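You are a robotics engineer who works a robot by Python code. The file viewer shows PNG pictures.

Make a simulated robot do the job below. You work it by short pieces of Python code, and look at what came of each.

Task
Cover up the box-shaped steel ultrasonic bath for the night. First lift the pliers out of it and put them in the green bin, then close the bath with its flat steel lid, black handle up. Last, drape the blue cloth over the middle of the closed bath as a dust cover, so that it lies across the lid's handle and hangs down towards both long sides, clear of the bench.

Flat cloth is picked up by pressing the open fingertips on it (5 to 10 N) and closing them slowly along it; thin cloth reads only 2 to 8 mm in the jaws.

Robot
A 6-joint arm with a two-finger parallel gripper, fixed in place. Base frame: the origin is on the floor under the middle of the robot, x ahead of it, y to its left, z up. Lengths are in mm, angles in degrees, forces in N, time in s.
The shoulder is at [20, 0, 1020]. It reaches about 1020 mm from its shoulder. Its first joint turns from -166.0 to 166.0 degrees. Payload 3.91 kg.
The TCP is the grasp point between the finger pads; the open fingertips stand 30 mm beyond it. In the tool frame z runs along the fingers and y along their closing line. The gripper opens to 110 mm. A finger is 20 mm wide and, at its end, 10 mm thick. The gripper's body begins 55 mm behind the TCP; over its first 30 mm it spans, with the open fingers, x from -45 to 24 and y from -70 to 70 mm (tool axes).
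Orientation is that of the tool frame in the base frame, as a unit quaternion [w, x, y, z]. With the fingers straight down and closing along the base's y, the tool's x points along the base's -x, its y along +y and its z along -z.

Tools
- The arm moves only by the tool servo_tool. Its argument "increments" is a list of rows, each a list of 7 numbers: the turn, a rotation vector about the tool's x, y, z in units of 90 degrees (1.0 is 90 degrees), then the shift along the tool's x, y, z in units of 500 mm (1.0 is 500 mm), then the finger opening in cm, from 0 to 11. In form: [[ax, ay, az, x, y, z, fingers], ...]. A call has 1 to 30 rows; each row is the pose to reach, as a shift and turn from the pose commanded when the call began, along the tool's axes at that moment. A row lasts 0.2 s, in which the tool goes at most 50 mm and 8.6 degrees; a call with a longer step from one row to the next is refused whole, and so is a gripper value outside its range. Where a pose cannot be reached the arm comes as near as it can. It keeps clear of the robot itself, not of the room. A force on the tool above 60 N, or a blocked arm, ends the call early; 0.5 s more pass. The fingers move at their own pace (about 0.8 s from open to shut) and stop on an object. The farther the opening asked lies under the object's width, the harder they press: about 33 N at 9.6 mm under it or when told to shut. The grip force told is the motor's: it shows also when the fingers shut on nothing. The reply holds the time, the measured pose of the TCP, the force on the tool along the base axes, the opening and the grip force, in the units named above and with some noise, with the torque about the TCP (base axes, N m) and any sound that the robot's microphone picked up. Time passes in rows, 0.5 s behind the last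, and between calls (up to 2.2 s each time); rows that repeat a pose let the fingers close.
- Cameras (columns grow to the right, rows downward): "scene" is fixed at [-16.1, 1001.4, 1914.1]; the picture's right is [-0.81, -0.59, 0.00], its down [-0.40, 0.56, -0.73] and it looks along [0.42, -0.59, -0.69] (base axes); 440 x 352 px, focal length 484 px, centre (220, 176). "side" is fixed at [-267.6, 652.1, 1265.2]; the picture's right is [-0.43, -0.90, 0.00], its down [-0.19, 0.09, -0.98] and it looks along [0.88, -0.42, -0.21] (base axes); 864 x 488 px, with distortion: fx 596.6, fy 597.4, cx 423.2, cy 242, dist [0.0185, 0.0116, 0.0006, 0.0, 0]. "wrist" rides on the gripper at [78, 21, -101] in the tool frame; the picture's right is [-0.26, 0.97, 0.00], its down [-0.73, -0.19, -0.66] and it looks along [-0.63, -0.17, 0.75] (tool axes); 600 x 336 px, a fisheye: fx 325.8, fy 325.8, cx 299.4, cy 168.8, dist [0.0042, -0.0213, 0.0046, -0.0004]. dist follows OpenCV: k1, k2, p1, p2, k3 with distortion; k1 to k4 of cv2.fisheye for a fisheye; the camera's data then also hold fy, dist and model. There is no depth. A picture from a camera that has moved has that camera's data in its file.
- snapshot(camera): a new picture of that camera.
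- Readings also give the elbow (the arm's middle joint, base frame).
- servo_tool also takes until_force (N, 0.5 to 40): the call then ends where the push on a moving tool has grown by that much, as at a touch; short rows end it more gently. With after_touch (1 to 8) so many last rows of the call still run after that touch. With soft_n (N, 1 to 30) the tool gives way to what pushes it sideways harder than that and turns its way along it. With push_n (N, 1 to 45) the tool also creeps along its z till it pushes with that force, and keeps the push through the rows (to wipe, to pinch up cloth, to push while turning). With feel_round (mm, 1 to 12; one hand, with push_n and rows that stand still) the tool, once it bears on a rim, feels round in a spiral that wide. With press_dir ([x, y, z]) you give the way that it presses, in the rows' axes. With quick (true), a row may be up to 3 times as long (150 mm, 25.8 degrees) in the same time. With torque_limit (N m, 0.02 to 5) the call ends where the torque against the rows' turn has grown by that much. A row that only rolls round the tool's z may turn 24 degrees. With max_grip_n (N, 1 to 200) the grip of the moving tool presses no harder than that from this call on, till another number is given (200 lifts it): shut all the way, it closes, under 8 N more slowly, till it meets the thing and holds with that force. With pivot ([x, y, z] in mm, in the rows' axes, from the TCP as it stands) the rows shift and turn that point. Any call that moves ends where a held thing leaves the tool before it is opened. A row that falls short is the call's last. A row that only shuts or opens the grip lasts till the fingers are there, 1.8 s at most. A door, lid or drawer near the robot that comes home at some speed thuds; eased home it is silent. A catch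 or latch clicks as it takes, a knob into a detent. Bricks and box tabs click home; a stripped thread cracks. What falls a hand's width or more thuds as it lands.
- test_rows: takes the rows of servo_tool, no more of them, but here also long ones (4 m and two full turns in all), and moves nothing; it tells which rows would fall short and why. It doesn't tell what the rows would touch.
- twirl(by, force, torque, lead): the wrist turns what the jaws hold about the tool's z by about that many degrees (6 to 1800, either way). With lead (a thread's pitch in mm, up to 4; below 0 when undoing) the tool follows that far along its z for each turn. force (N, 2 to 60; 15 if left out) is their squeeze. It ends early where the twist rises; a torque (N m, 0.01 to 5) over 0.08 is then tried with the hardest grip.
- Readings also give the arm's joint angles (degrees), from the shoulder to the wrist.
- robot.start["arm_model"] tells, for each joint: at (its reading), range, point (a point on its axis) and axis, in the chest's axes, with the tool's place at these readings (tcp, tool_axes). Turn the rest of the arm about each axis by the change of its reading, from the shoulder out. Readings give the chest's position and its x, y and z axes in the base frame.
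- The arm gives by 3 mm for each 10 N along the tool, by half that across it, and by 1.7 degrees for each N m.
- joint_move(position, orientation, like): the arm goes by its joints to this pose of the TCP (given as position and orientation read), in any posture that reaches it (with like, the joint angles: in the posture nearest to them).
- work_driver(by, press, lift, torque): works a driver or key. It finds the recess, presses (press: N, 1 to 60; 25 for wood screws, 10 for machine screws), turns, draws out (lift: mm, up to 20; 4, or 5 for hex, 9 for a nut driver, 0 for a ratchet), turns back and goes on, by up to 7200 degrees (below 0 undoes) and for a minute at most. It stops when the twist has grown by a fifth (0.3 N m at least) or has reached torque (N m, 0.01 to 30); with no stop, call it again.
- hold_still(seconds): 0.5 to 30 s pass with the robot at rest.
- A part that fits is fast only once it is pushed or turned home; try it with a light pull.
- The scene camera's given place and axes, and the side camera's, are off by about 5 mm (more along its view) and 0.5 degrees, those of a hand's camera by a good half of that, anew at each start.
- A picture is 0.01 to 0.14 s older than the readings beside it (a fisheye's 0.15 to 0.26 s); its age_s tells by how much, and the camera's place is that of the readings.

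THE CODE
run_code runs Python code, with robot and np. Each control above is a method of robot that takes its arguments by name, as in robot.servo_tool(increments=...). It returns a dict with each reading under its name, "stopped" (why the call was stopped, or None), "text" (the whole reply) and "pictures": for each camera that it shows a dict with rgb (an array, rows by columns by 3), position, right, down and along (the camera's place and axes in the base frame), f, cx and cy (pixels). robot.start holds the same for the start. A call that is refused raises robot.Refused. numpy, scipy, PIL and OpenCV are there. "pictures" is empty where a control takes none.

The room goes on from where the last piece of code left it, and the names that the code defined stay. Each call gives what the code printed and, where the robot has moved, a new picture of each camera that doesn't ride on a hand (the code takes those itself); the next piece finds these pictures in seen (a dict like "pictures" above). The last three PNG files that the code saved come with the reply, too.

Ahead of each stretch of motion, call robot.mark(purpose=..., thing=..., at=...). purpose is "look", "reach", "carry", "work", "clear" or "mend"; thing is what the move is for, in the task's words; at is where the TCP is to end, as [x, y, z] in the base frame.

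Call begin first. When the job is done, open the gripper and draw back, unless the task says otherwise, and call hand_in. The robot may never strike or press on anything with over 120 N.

Request:
begin()

```text
The code runs in /workdir/runs/start0.
time: 0.0
position: [225.8, 291.9, 1266.3]
orientation: [0.0, -0.001, 1.0, 0.0]
ft_force: [0.6, 0.7, -0.1]
moment: [-0.03, 0.0, 0.03]
finger_gap: 110.0
grip_force: 0.0
joint angles: [-54.8, -1.8, 0.0, 82.8, 0.0, 99.0, 54.7]
elbow: [-5.9, -36.1, 1437.5]
chest position: [1.0, 0.5, 1019.2]
chest axes: [[1.0, 0.0, 0.0], [0.0, 1.0, 0.0], [0.0, 0.0, 1.0]]
at 0 s; pictures: scene, side
```

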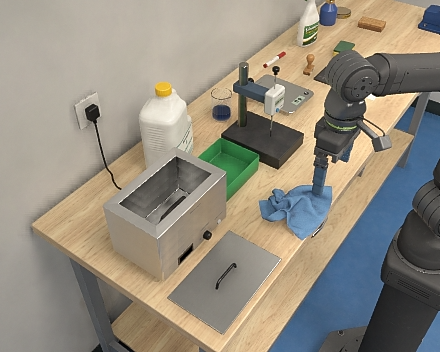

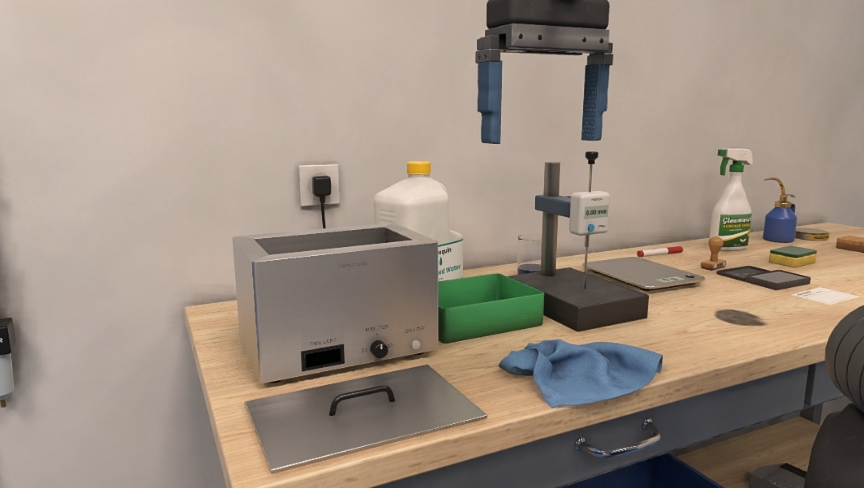

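```python
import cv2, json
from PIL import Image
print(robot.start.keys())
for k,v in robot.start['pictures'].items():
    print(k,{a:b for a,b in v.items() if a!='rgb'})
print(robot.start['arm_model'])
w=robot.snapshot(camera='wrist')
print(w['text'])
print({a:b for a,b in w['pictures']['wrist'].items() if a!='rgb'})
def save(p,name,s=2,box=None):
    im=Image.fromarray(p['rgb'] if isinstance(p,dict) else p)
    if box: im=im.crop(box)
    im=im.resize((int(im.width*s),int(im.height*s)),Image.LANCZOS); im.save(name)
P0=robot.start['pictures']
W0=w['pictures']['wrist']
save(P0['scene'],'a.png',4,(60,100,360,352))
save(P0['side'],'b.png',3,(200,160,700,488))
save(W0,'c.png',2)
```

```text
dict_keys(['stopped', 'text', 'time', 'position', 'orientation', 'ft_force', 'moment', 'finger_gap', 'grip_force', 'joint angles', 'elbow', 'chest position', 'chest axes', 'pictures', 'arm_model'])
scene {'position': array([ -16.1, 1001.4, 1914.1]), 'right': array([-0.8106, -0.5857,  0.    ]), 'down': array([-0.4033,  0.5581, -0.7252]), 'along': array([ 0.4247, -0.5878, -0.6886]), 'f': 483.6, 'cx': 220.0, 'cy': 176.0, 'age_s': 0.101}
wrist {'position': array([ 148.9,  309.4, 1366.8]), 'right': array([ 2.570e-01,  9.664e-01, -1.000e-04]), 'down': array([ 0.7296, -0.194 ,  0.6558]), 'along': array([ 0.6337, -0.1686, -0.7549]), 'f': 325.8, 'cx': 299.4, 'cy': 168.8, 'fy': 325.8, 'dist': array([ 0.0042, -0.0213,  0.0046, -0.0004]), 'model': 'fisheye', 'age_s': 0.204}
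side {'position': array([-267.6,  652.1, 1265.2]), 'right': array([-0.4339, -0.901 ,  0.    ]), 'down': array([-0.19  ,  0.0915, -0.9775]), 'along': array([ 0.8807, -0.4241, -0.2109]), 'f': 596.6, 'cx': 423.2, 'cy': 242.0, 'fy': 597.4, 'dist': array([0.0185, 0.0116, 0.0006, 0.    , 0.    ]), 'model': 'radial', 'age_s': 0.081}
{'at': [-54.76, -1.8, 0.0, 82.82, -0.03, 98.95, 54.74], 'range': [[-164.0, 164.0], [-84.0, 118.0], [0.0, 0.0], [2.0, 152.0], [-164.0, 164.0], [-115.0, 115.0], [-172.0, 172.0]], 'point': [[20.0, 0.0, -170.0], [20.0, 0.0, 0.0], [17.7, -3.2, 125.9], [-4.9, -35.3, 418.8], [70.7, 71.8, 409.2], [225.7, 291.2, 451.7], [225.8, 291.2, 381.7]], 'axis': [[0.0, 0.0, -1.0], [-0.8167, 0.577, 0.0], [0.0, 0.0, 0.0], [-0.8167, 0.577, 0.0], [0.5699, 0.8067, 0.1561], [-0.8167, 0.5771, -0.0005], [0.0008, 0.0001, -1.0]], 'slides': [False, False, False, False, False, False, False], 'tcp': [225.9, 291.3, 246.7], 'tool_axes': [[-1.0, -0.0003, -0.0008], [-0.0003, 1.0, 0.0001], [0.0008, 0.0001, -1.0]]}
taken
{'position': array([ 148.9,  309.4, 1366.8]), 'right': array([ 2.570e-01,  9.664e-01, -1.000e-04]), 'down': array([ 0.7296, -0.194 ,  0.6558]), 'along': array([ 0.6337, -0.1686, -0.7549]), 'f': 325.8, 'cx': 299.4, 'cy': 168.8, 'fy': 325.8, 'dist': array([ 0.0042, -0.0213,  0.0046, -0.0004]), 'model': 'fisheye', 'age_s': 0.204}
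at 0 s; pictures: a.png, b.png, c.png
```

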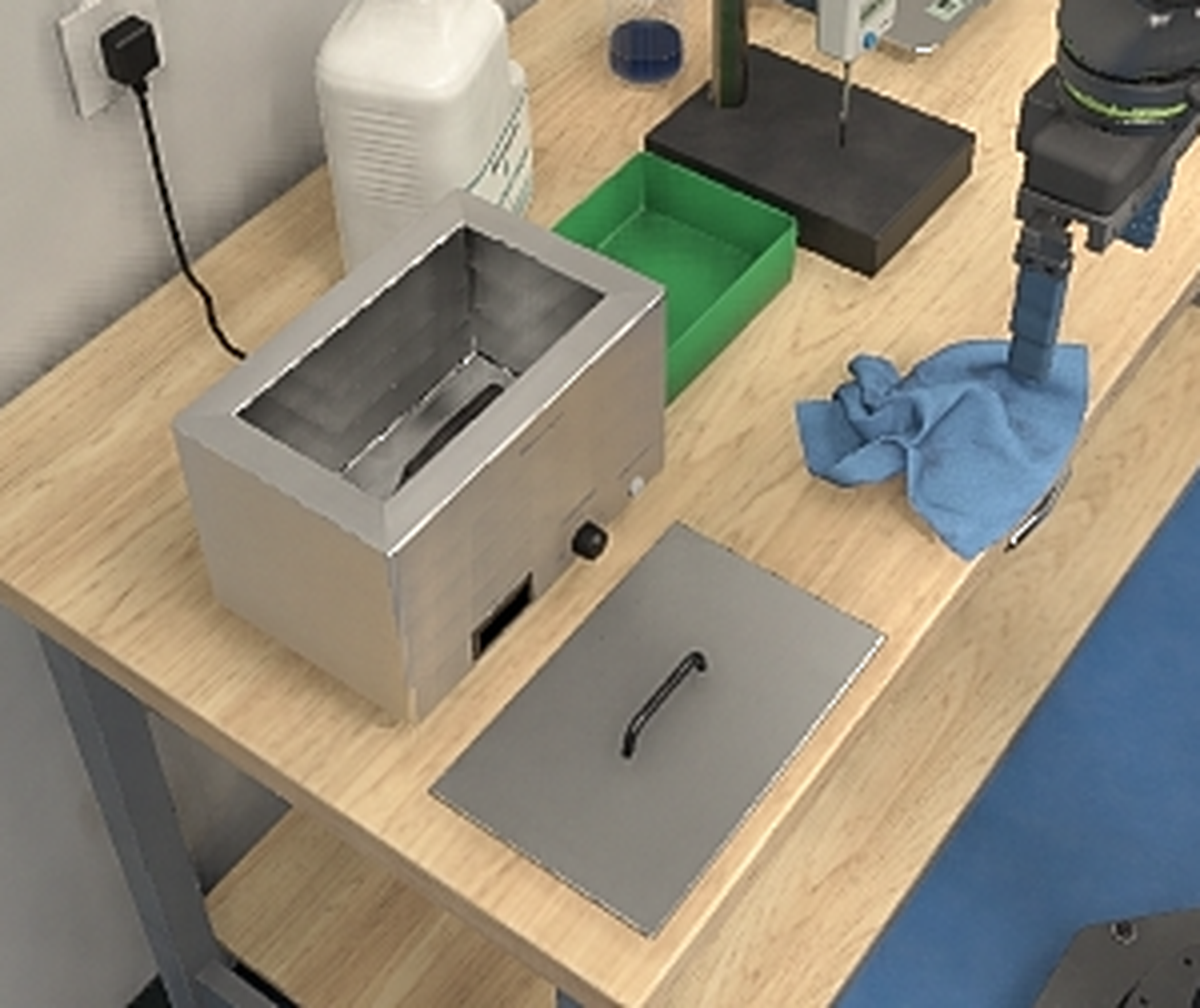

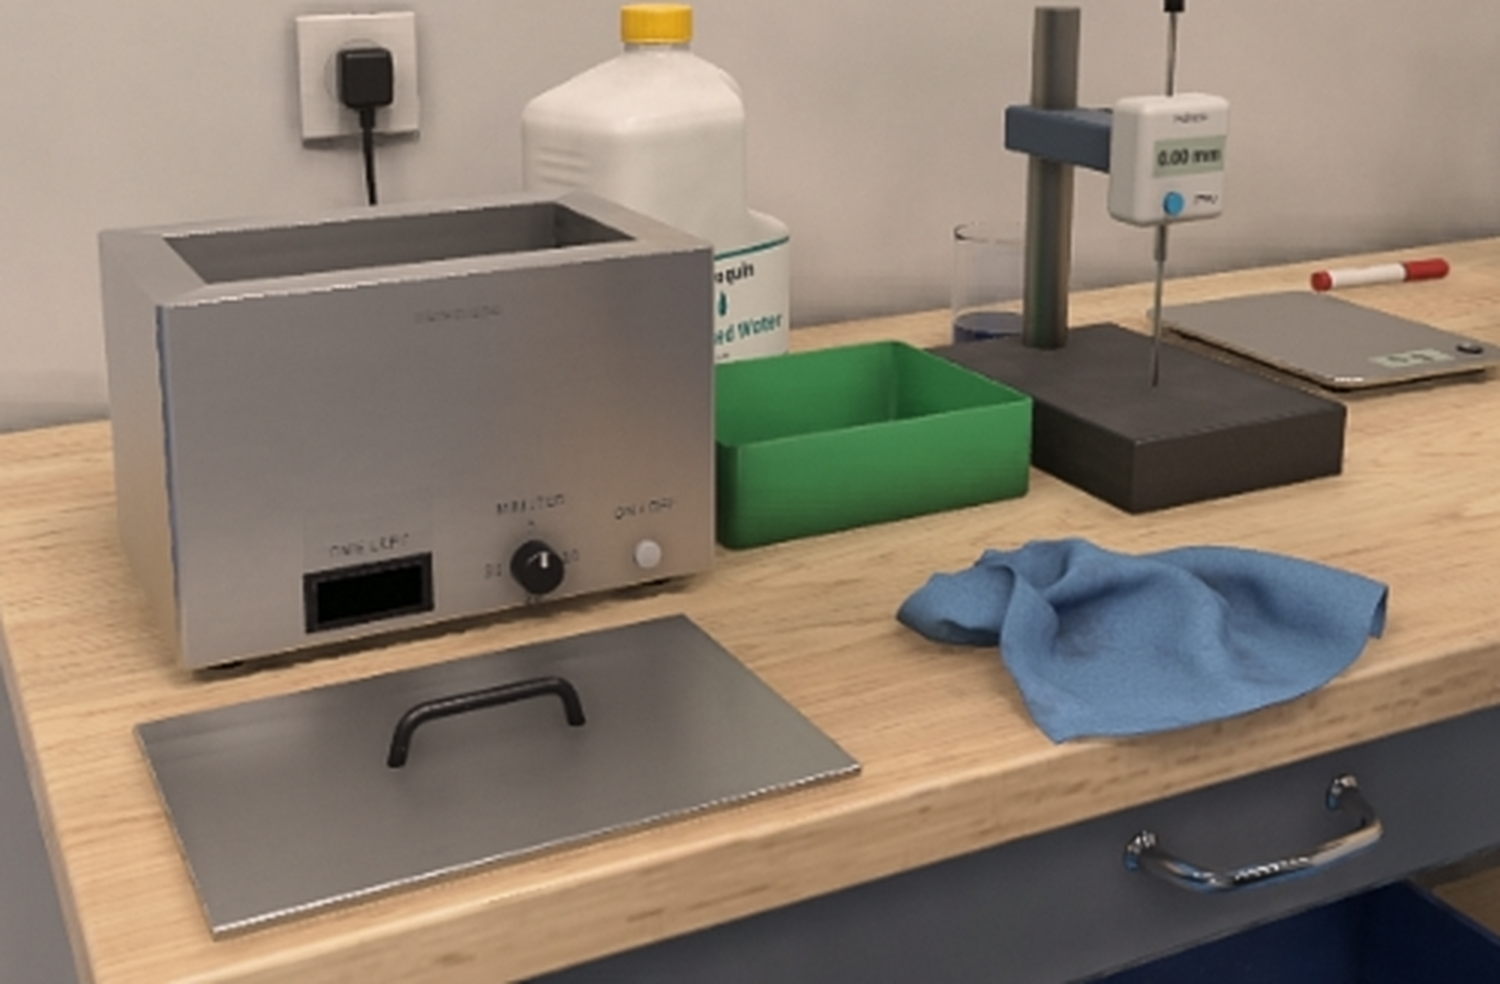

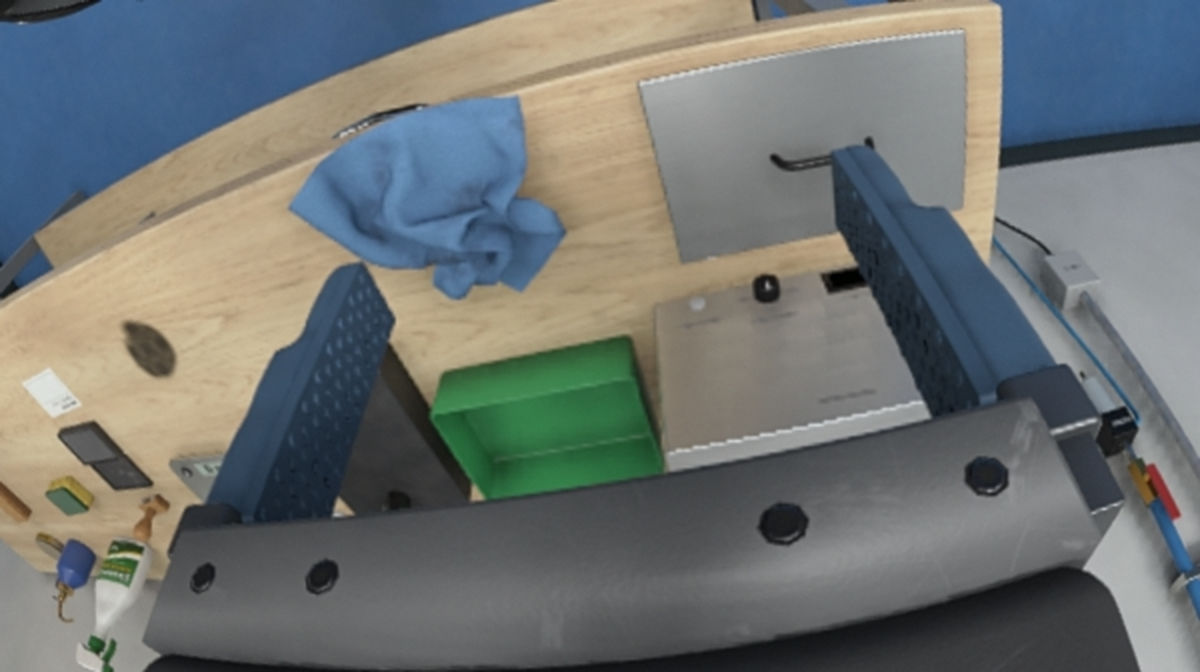

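```python
from scipy.spatial.transform import Rotation as Rot, Slerp
def Kof(p): return np.array([[p['f'],0,p['cx']],[0,p.get('fy',p['f']),p['cy']],[0,0,1.]])
def ray(p,u,v):
    pt=np.array([[[u,v]]],float)
    if p.get('model')=='fisheye': xy=cv2.fisheye.undistortPoints(pt,Kof(p),np.array(p['dist'],float).reshape(4,1))[0,0]
    elif 'dist' in p: xy=cv2.undistortPoints(pt,Kof(p),np.array(p['dist'],float))[0,0]
    else: xy=((u-p['cx'])/p['f'],(v-p['cy'])/p['f'])
    d=xy[0]*p['right']+xy[1]*p['down']+p['along']
    return np.array(p['position'],float),d/np.linalg.norm(d)
def proj(p,X):
    X=np.atleast_2d(np.array(X,float))-p['position']
    c=np.stack([X@p['right'],X@p['down'],X@p['along']],1)
    if p.get('model')=='fisheye':
        r=np.hypot(c[:,0],c[:,1]); th=np.arctan2(r,c[:,2]); k=p['dist']
        td=th*(1+k[0]*th**2+k[1]*th**4+k[2]*th**6+k[3]*th**8)
        return np.stack([p['cx']+p['f']*td*c[:,0]/r,p['cy']+p['fy']*td*c[:,1]/r],1)
    return cv2.projectPoints(c,np.zeros(3),np.zeros(3),Kof(p),np.array(p.get('dist',np.zeros(5)),float))[0][:,0]
def tri(*obs):
    A=np.zeros((3,3));b=np.zeros(3);rs=[]
    for p,u,v in obs:
        o,d=ray(p,u,v);M=np.eye(3)-np.outer(d,d);A+=M;b+=M@o;rs.append((o,M))
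    X=np.linalg.solve(A,b)
    return X.round(1),[round(float(np.linalg.norm(M@(X-o))),1) for o,M in rs]
def onz(p,u,v,z):
    o,d=ray(p,u,v);return (o+d*(z-o[2])/d[2]).round(1)
S=P0['scene'];D=P0['side']
a=lambda x,y:(S,60+x/4-.5,100+y/4-.5)
b=lambda x,y:(D,200+x/3-.5,160+y/3-.5)
c=lambda x,y:(W0,x/2-.5,y/2-.5)
pts={
'lid far left':(a(430,792),b(135,724),c(963,207)),
'lid far right':(a(679,521),b(684,614),c(681,263)),
'lid near right':(a(886,637),b(861,768),c(640,81)),
'lid near left':(a(651,936),b(216,935),c(965,30)),
'handle foot L':(a(627,753),b(396,765),c(869,141)),
'handle foot R':(a(701,668),b(577,722),c(775,158)),
'bath top nearL':(a(390,555),b(162,305)),
'bath top nearR':(a(665,290),b(713,246),c(667,453)),
'bath top farL':(a(174,420),b(99,231)),
'bath top farR':(a(461,189),b(585,192)),
'in nearL':(a(384,502),b(207,284)),
'in nearR':(a(606,294),b(640,239)),
'in farL':(a(235,414),b(162,237)),
'in farR':(a(466,225),b(556,201)),
'bath bot nearL':(a(412,727),b(187,670)),
'bath bot nearR':(a(664,466),b(713,569),c(655,305)),
'bin top nearR':(a(796,220),b(1031,398),c(432,412)),
'bin top farR':(a(641,152),b(895,341)),
'bin bot nearR':(a(794,274),b(1027,494),c(444,373)),
'bin top nearL':(b(728,445),c(638,377)),
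'bin bot nearL':(b(730,548),c(630,336)),
'cloth near':(a(966,560),b(1058,742),c(519,97)),
'cloth right':(a(1087,345),b(1388,586),c(290,208)),
'cloth left':(a(796,404),b(932,574),c(523,291)),
}
for k,v in pts.items(): print(k,*tri(*v))
```

```text
lid far left [463.4 555.3 907.9] [3.7, 2.9, 3.6]
lid far right [464.1 295.6 907.8] [3.7, 2.5, 4.3]
lid near right [300.3 296.9 906. ] [2.4, 3.2, 3.6]
lid near left [301.4 554.9 905.5] [1.6, 3.1, 4.0]
handle foot L [384.  465.3 907.1] [2.9, 2.7, 4.2]
handle foot R [383.5 386.4 907.8] [3.8, 3.1, 4.4]
bath top nearL [ 495.8  528.2 1078.5] [2.9, 2.9]
bath top nearR [ 497.5  264.2 1080.7] [4.2, 3.0, 3.6]
bath top farL [ 665.6  528.  1079.8] [1.8, 1.8]
bath top farR [ 665.7  261.1 1077.6] [3.9, 3.9]
in nearL [ 523.   502.9 1079.8] [2.1, 2.1]
in nearR [ 523.   291.  1080.6] [2.6, 2.6]
in farL [ 641.1  501.8 1078.5] [2.5, 2.5]
in farR [ 637.8  290.  1079.7] [3.4, 3.4]
bath bot nearL [499.4 526.6 909. ] [3.4, 3.4]
bath bot nearR [498.  264.3 913.2] [3.8, 4.1, 5.1]
bin top nearR [531.7  43.5 964.1] [2.7, 4.4, 2.7]
bin top farR [674.6  42.  961.4] [3.8, 3.8]
bin bot nearR [532.6  43.  907.7] [1.8, 4.6, 5.3]
bin top nearL [532.  237.8 966.4] [4.0, 4.0]
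bin bot nearL [537.6 232.4 905.6] [3.1, 3.1]
cloth near [290.4 206.9 901.3] [2.6, 4.2, 3.8]
cloth right [310.   -1.  926.1] [3.1, 3.9, 4.9]
cloth left [459.8 154.8 904.9] [3.4, 2.5, 4.3]
at 0 s; pictures: none, as the robot has not moved
```

```python
for z in (1000,990,980,970,960): print(z,onz(*a(476,352),z),onz(*a(343,470),z),onz(*a(500,387),z),onz(*a(405,478),z))
def avg(cam,n=6):
    ps=[robot.snapshot(camera=cam)['pictures'][cam] for _ in range(n)]
    p=dict(ps[-1]);p['rgb']=np.mean([q['rgb'].astype(float) for q in ps],0).round().astype(np.uint8)
    for k in ('position','right','down','along'): p[k]=np.mean([q[k] for q in ps],0)
    return p
S=avg('scene');D=avg('side');W0=avg('wrist')
save(S,'a.png',8,(100,140,240,260))
save(D,'b.png',6,(450,0,640,160))
save(W0,'c.png',7,(130,30,300,165))
```

```text
1000 [ 611.6  322.5 1000. ] [ 612.5  453.1 1000. ] [ 578.1  338.4 1000. ] [ 576.4  435.3 1000. ]
990 [618.4 315.  990. ] [619.4 447.1 990. ] [584.6 331.2 990. ] [582.9 429.1 990. ]
980 [625.3 307.6 980. ] [626.2 441.1 980. ] [591.1 323.9 980. ] [589.4 422.9 980. ]
970 [632.2 300.2 970. ] [633.1 435.1 970. ] [597.5 316.7 970. ] [595.9 416.7 970. ]
960 [639.  292.7 960. ] [640.  429.1 960. ] [604.  309.4 960. ] [602.4 410.5 960. ]
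at 0 s; pictures: a.png, b.png, c.png
```

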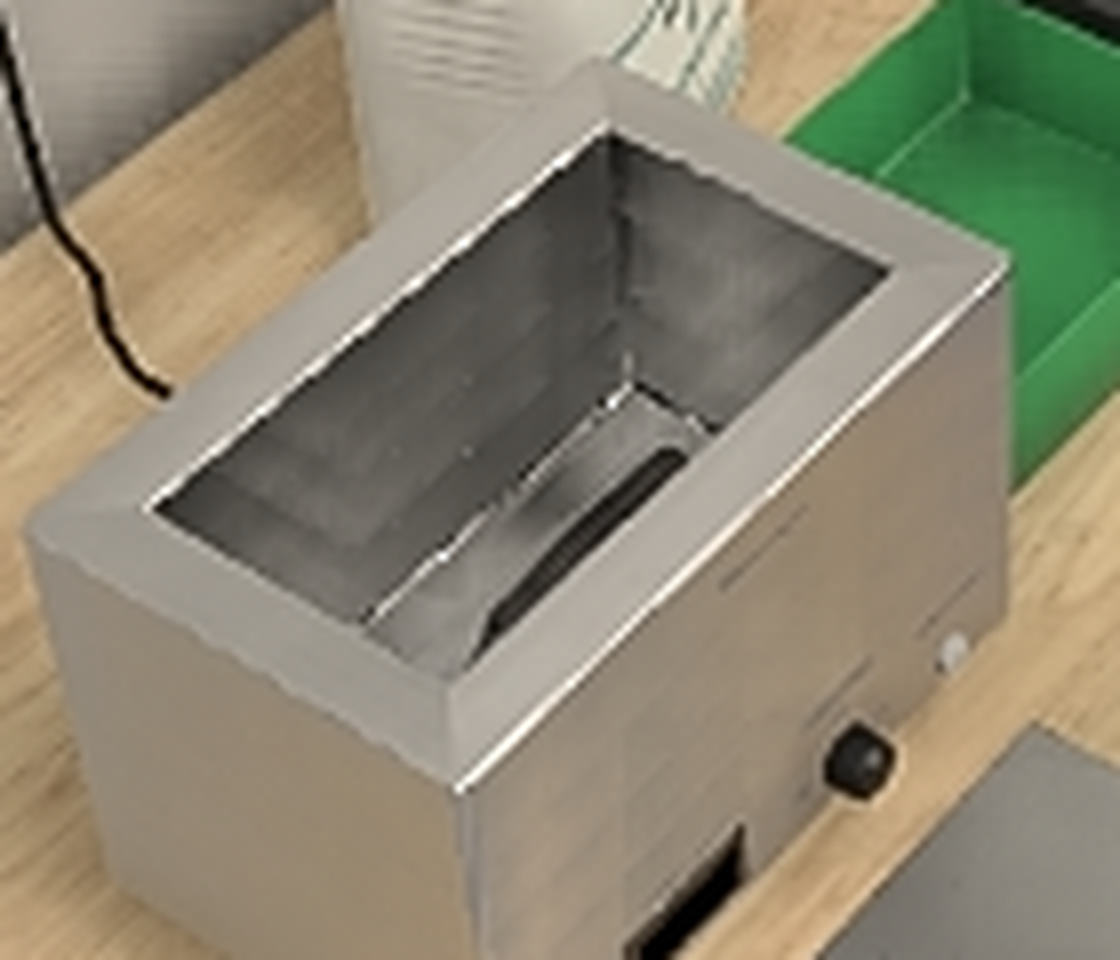

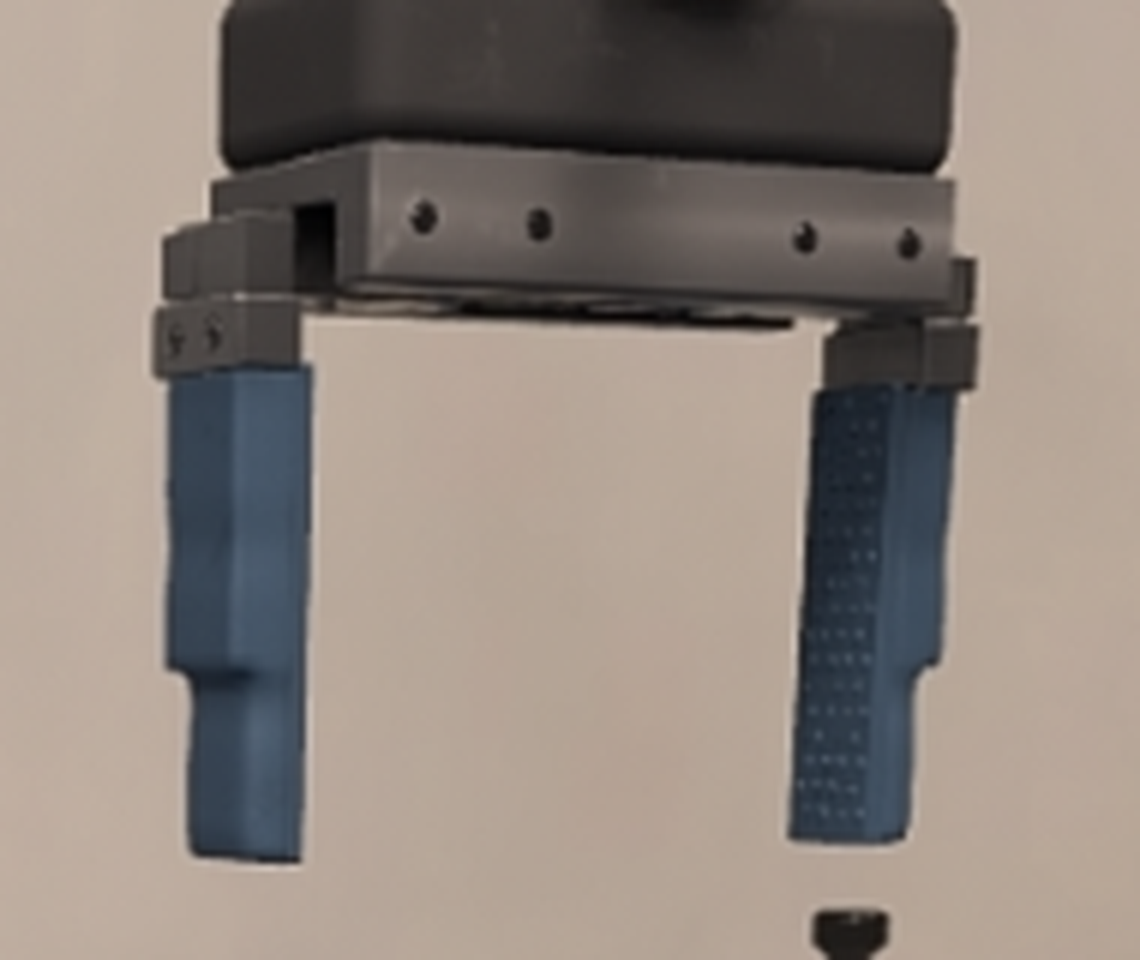

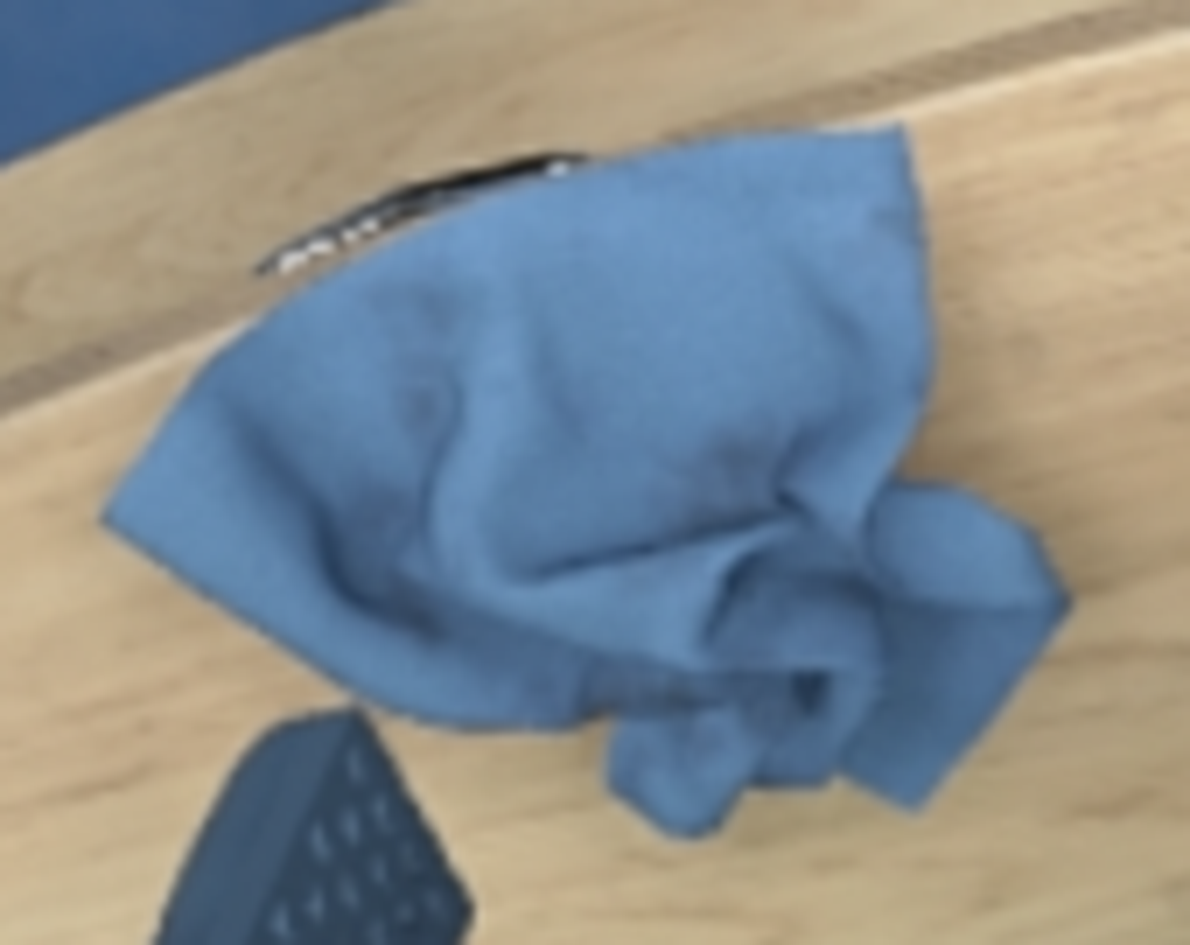

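```python
def onx(p,u,v,x):
    o,d=ray(p,u,v);return (o+d*(x-o[0])/d[0]).round(1)
def ony(p,u,v,y):
    o,d=ray(p,u,v);return (o+d*(y-o[1])/d[1]).round(1)
g=lambda x,y:(D,450+x/6-.5,y/6-.5)
T0=np.array([225.8,291.6,1266.2])
for n,(x,y),xx in [('Ltip inner',(301,861),-10),('Ltip outer',(250,860),-10),('Rtip inner',(868,842),-10),('Rtip outer',(908,838),-10),('Lfinger top inner',(313,367),-10),('Rfinger top outer',(955,392),-10),('R block',(978,326),-11),
   ('rail TL',(378,140),-24),('rail BL',(375,283),-24),('rail TR',(955,180),-24),('rail BR',(950,303),-24),('body R',(957,60),-24)]:
    print(n,onx(*g(x,y),T0[0]+xx)-T0)
for yy in (55,58,60):
  print(yy,ony(*g(212,183),T0[1]+yy)-T0,ony(*g(378,140),T0[1]+yy)-T0,ony(*g(221,100),T0[1]+yy)-T0)
# rail in the wrist picture
for n,(x,y) in [('rail end +y bottom',(1030,399)),('rail end +y top',(1100,540)),('rail end -y bottom',(183,531)),('rail end -y top',(143,640))]:
    print(n,onx(*c(x,y),T0[0]-24)-T0)
save(S,'a.png',7,(290,30,440,210))
save(W0,'c.png',2)
```

```text
Ltip inner [-10.   47.5 -28.6]
Ltip outer [-10.   56.9 -28.3]
Rtip inner [-10.  -66.8 -28. ]
Rtip outer [-10.  -75.5 -27.5]
Lfinger top inner [-10.   47.8  45.8]
Rfinger top outer [-10.  -79.4  46.1]
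R block [-11.  -82.5  56.6]
rail TL [-24.   46.6  76.8]
rail BL [-24.   46.4  56.8]
rail TR [-24.  -63.7  77.1]
rail BR [-24.  -64.4  58.4]
body R [-24.  -62.5  95.1]
55 [ 8.9 55.  74.2] [-36.5  55.   74.8] [ 6.8 55.  86. ]
58 [ 4.  58.  73.5] [-41.  58.  74.] [ 1.9 58.  85.2]
60 [ 0.7 60.  73. ] [-44.   60.   73.5] [-1.4 60.  84.6]
rail end +y bottom [-24.   50.5  61.1]
rail end +y top [-24.   50.4  79.1]
rail end -y bottom [-24.  -57.2  61. ]
rail end -y top [-24.  -57.2  78.8]
at 0 s; pictures: a.png, c.png
```

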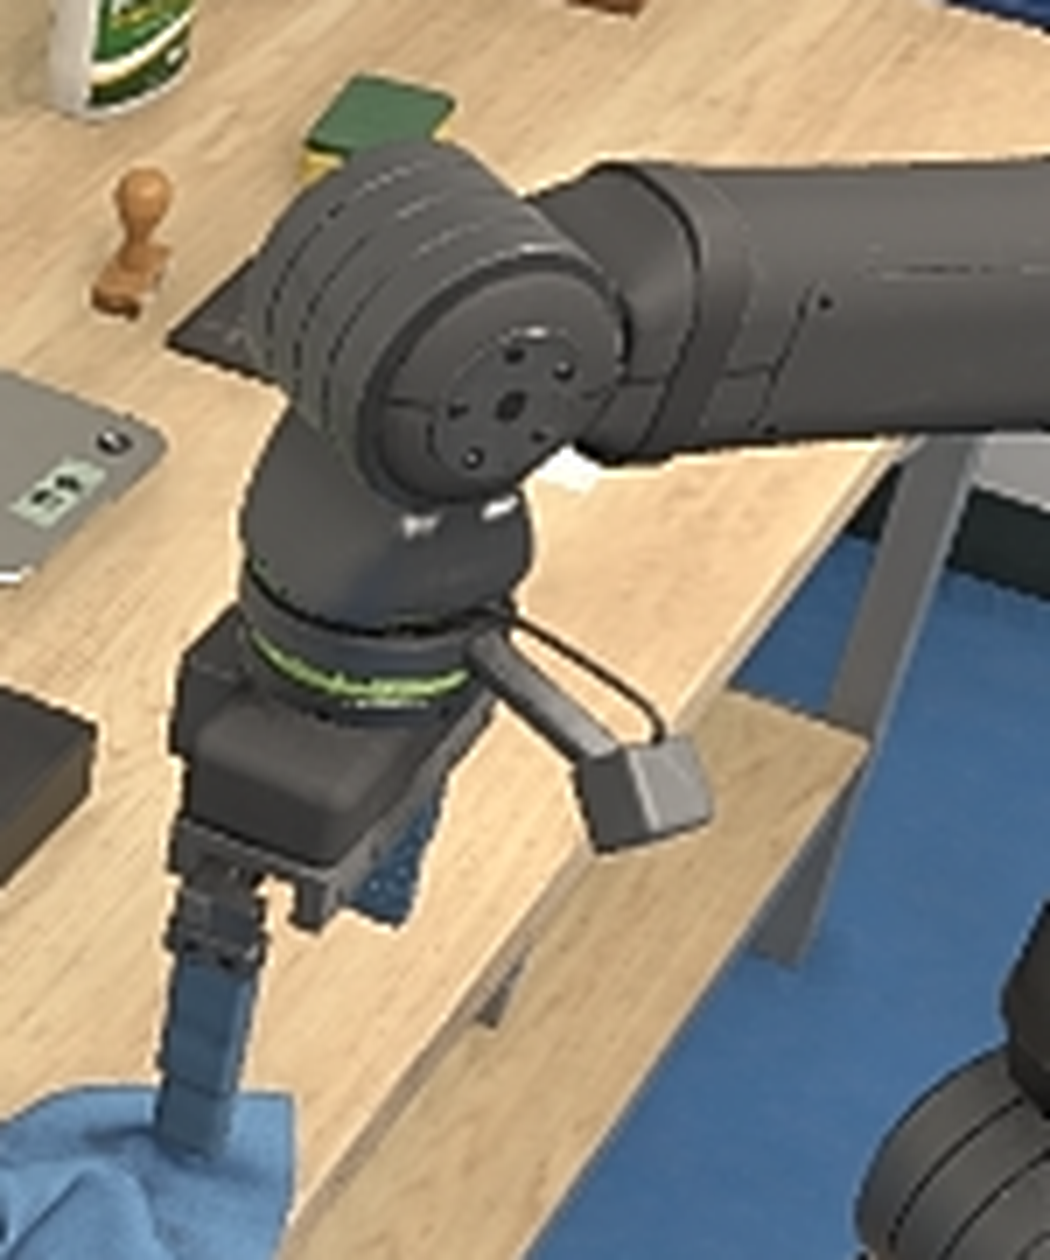

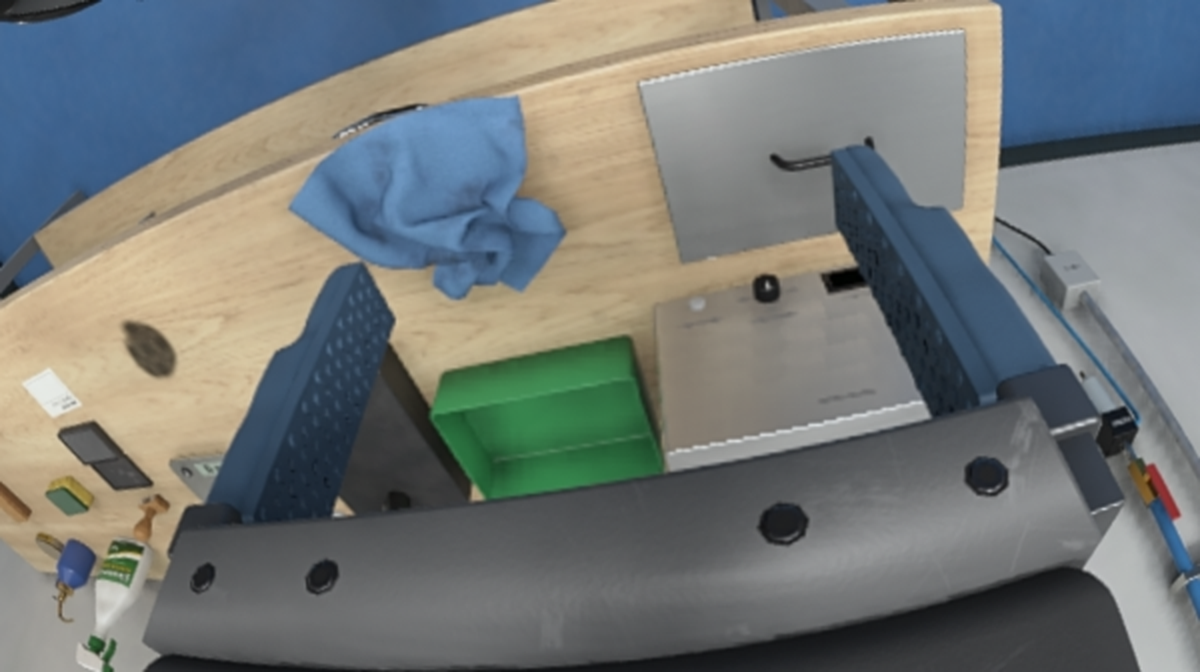

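```python
print('jug cap',tri((S,163,86),(D,418.5,162)))
print('gauge top',tri((S,276,68),(D,591.5,153)))
print('column top',tri((S,243,64),(D,552,163)))
def q2R(q): return Rot.from_quat([q[1],q[2],q[3],q[0]])
R0=Rot.from_matrix(np.diag([-1.,1,-1]))
def Ryaw(d): return Rot.from_euler('z',d,degrees=True)*R0
class C: pass
cur=C(); cur.p=np.array([225.8,291.6,1266.2]); cur.R=R0; cur.g=11.0; cur.r=None
def row(p,R,g):
    return [*((cur.R.inv()*R).as_rotvec(degrees=True)/90),*(cur.R.inv().apply(np.array(p,float)-cur.p)/500),float(g)]
def path(wps,R=None,g=None,v=38,w=7.0,rad=40,nmin=2,rs=(0,1),gs=(0,1)):
    P=[cur.p]+[np.array(x,float) for x in wps]
    pts=[P[0]]
    for i in range(1,len(P)-1):
        d0=P[i]-P[i-1];d1=P[i+1]-P[i];l0=np.linalg.norm(d0);l1=np.linalg.norm(d1)
        r=min(rad,l0/2,l1/2);A=P[i]-d0/l0*r;B=P[i]+d1/l1*r
        for t in np.linspace(0,1,12): pts.append((1-t)**2*A+2*t*(1-t)*P[i]+t*t*B)
    pts.append(P[-1]);pts=np.array(pts)
    s=np.r_[0,np.cumsum(np.linalg.norm(np.diff(pts,axis=0),axis=1)+1e-9)]
    R=cur.R if R is None else R; g=cur.g if g is None else g
    rv=(cur.R.inv()*R).as_rotvec(degrees=True)
    n=max(nmin,int(np.ceil(max(s[-1]/v,np.linalg.norm(rv)/w/(rs[1]-rs[0]))))+2)
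    vel=np.minimum(1,np.minimum(np.arange(1,n+1),np.arange(n,0,-1))/3.);u=np.cumsum(vel)/vel.sum()
    out=[]
    for t in u:
        p=np.array([np.interp(t*s[-1],s,pts[:,k]) for k in range(3)])
        tr=np.clip((t-rs[0])/(rs[1]-rs[0]),0,1);tg=np.clip((t-gs[0])/(gs[1]-gs[0]),0,1)
        out.append((p,cur.R*Rot.from_rotvec(rv*tr,degrees=True),cur.g+(g-cur.g)*tg))
    return out
def run(poses,show=True,**kw):
    r=robot.servo_tool(increments=[[float(x) for x in row(*q)] for q in poses],**kw)
    cur.r=r
    if r['stopped'] or 'push_n' in kw or 'soft_n' in kw:
        cur.p=np.array(r['position'],float);cur.R=q2R(r['orientation']);cur.g=poses[-1][2]
    else: cur.p,cur.R,cur.g=np.array(poses[-1][0],float),poses[-1][1],poses[-1][2]
    if show: print(r['text'],'\nSTOP:',r['stopped'])
    return r
def test(poses): print(robot.test_rows(increments=[[float(x) for x in row(*q)] for q in poses])['text'])
pl=path([(581,330,1170)],Ryaw(90),7.5)
print(len(pl));test(pl+[((581,400,1150),Ryaw(90),7.5),((581,400,992),Ryaw(90),7.5)])
```

```text
jug cap (array([ 784.4,  159.5, 1170.6]), [4.1, 4.1])
gauge top (array([ 558.6,  -69.9, 1194.6]), [3.6, 3.6])
column top (array([ 670.6,  -71.6, 1168.6]), [4.4, 4.4])
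15
every row is in reach
at 0 s; pictures: scene, side
```

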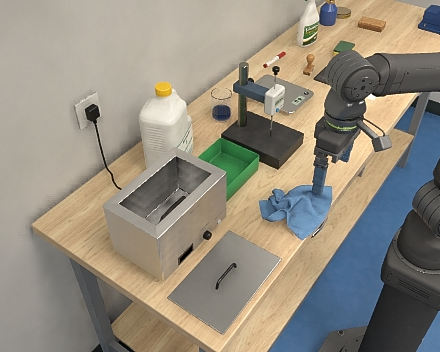

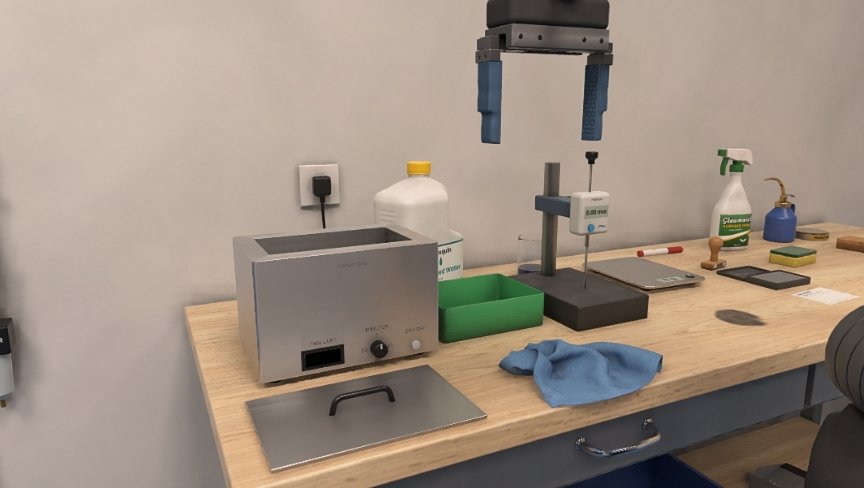

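```python
pl=path([(581,340,1165)],Ryaw(90),7.2)
robot.mark(purpose='reach',thing='pliers',at=[581,395,993])
r=run(pl)
W1=avg('wrist');S1=avg('scene');D1=avg('side');r1=r
print({k:v for k,v in W1.items() if k!='rgb'})
save(W1,'c.png',3)
```

```text
time: 3.5
position: [582.3, 339.5, 1166.7]
orientation: [0.0, 0.707, -0.707, -0.001]
ft_force: [-0.1, -0.1, 1.0]
moment: [0.01, 0.0, 0.03]
finger_gap: 72.1
grip_force: 0.2
joint angles: [-31.1, 41.4, 0.0, 41.9, 0.1, 96.6, -58.9]
elbow: [238.7, 132.0, 1355.3]
joints allow a turn about the tool's z of: [230.0, -110.0]
chest position: [1.0, 0.5, 1019.2]
chest axes: [[1.0, 0.0, 0.0], [0.0, 1.0, 0.0], [0.0, 0.0, 1.0]] 
STOP: None
{'position': array([ 561.6,  259.3, 1266.7]), 'right': array([-9.663e-01,  2.574e-01,  4.000e-04]), 'down': array([0.1946, 0.7294, 0.6558]), 'along': array([ 0.1685,  0.6337, -0.7549]), 'f': 325.8, 'cx': 299.4, 'cy': 168.8, 'fy': 325.8, 'dist': array([ 0.0042, -0.0213,  0.0046, -0.0004]), 'model': 'fisheye', 'age_s': 0.212}
at 4 s; pictures: scene, side, c.png
```

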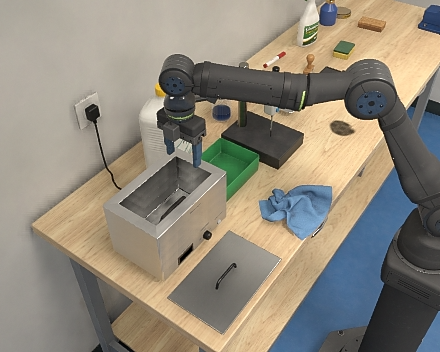

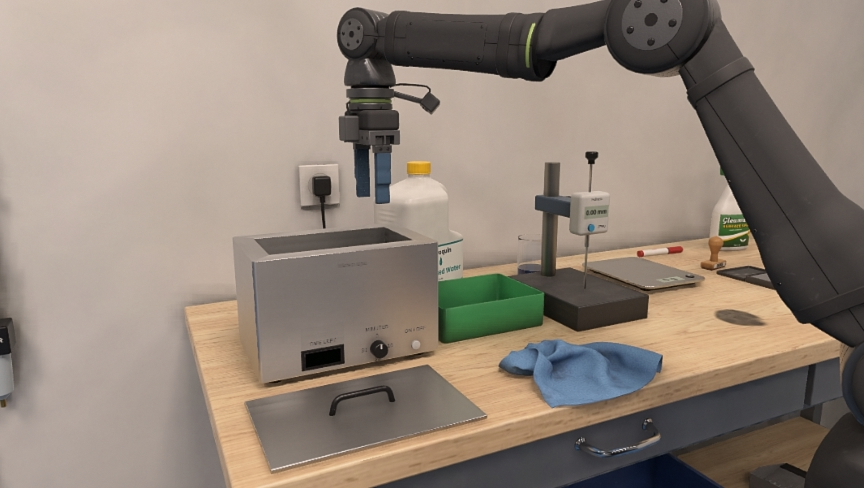

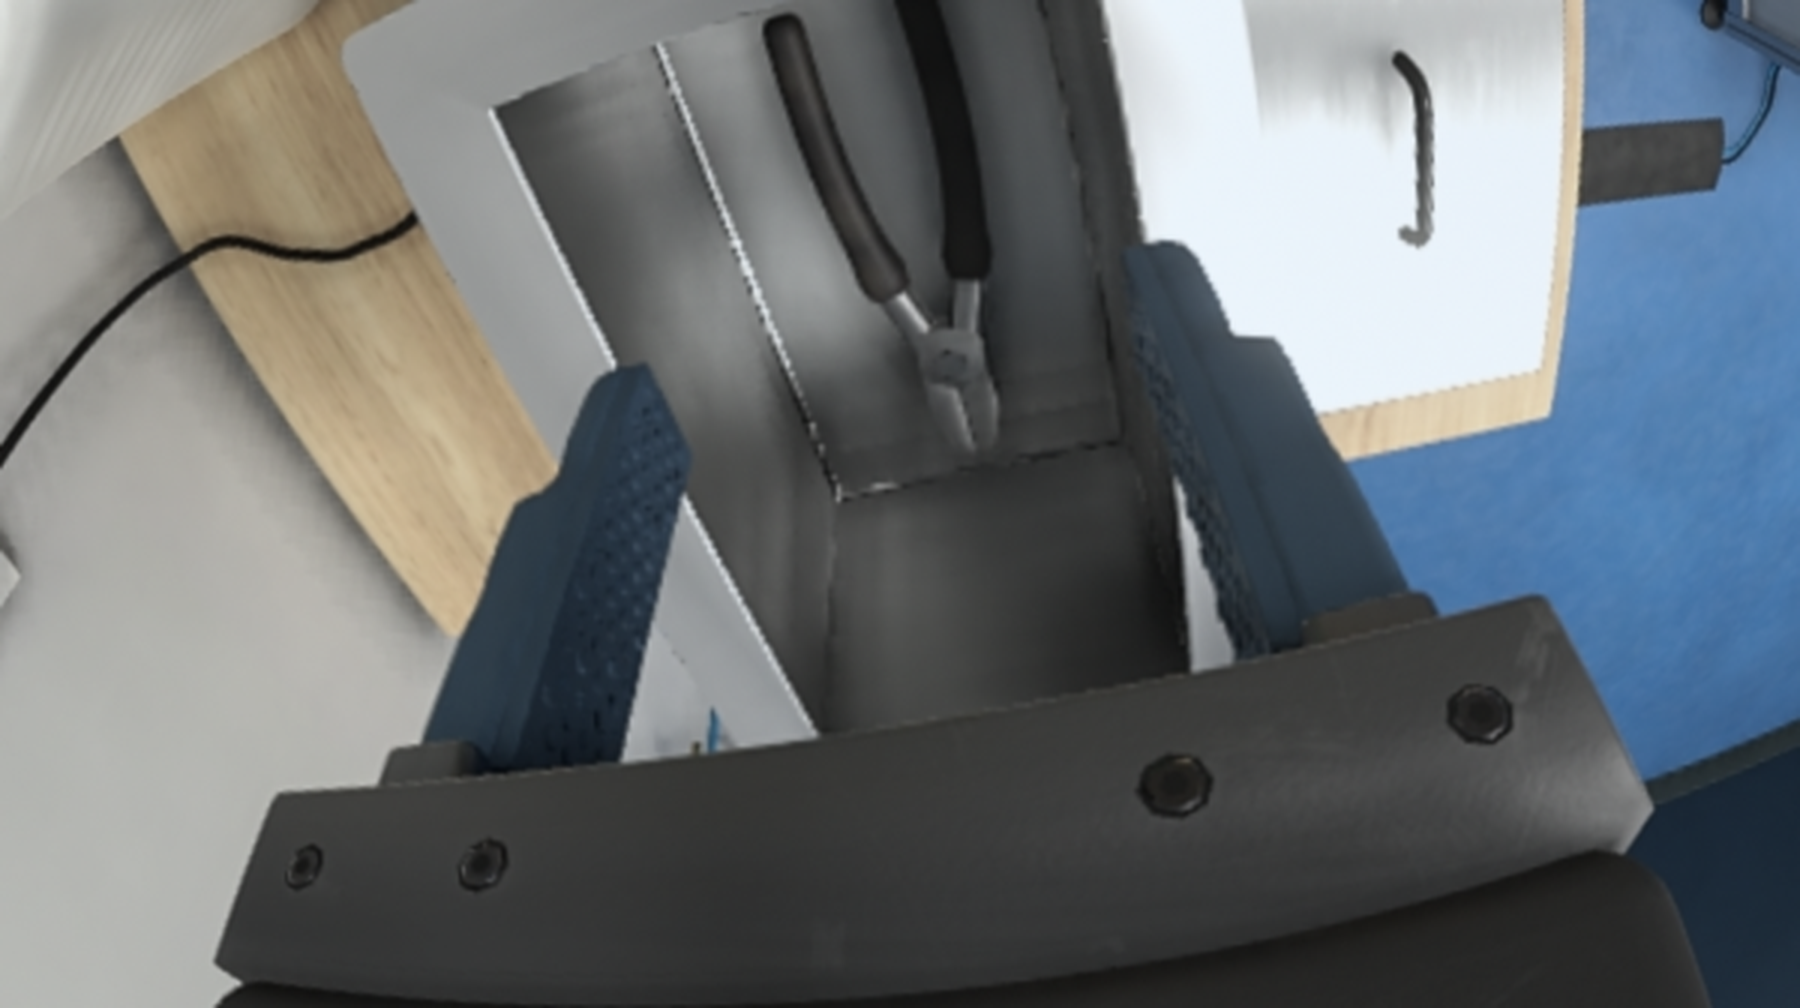

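```python
save(D1,'a.png',7,(225,80,450,275))
save(W0,'b.png',3)
save(S1,'c.png',8,(95,95,240,290))
```

```text
at 4 s; pictures: a.png, b.png, c.png
```

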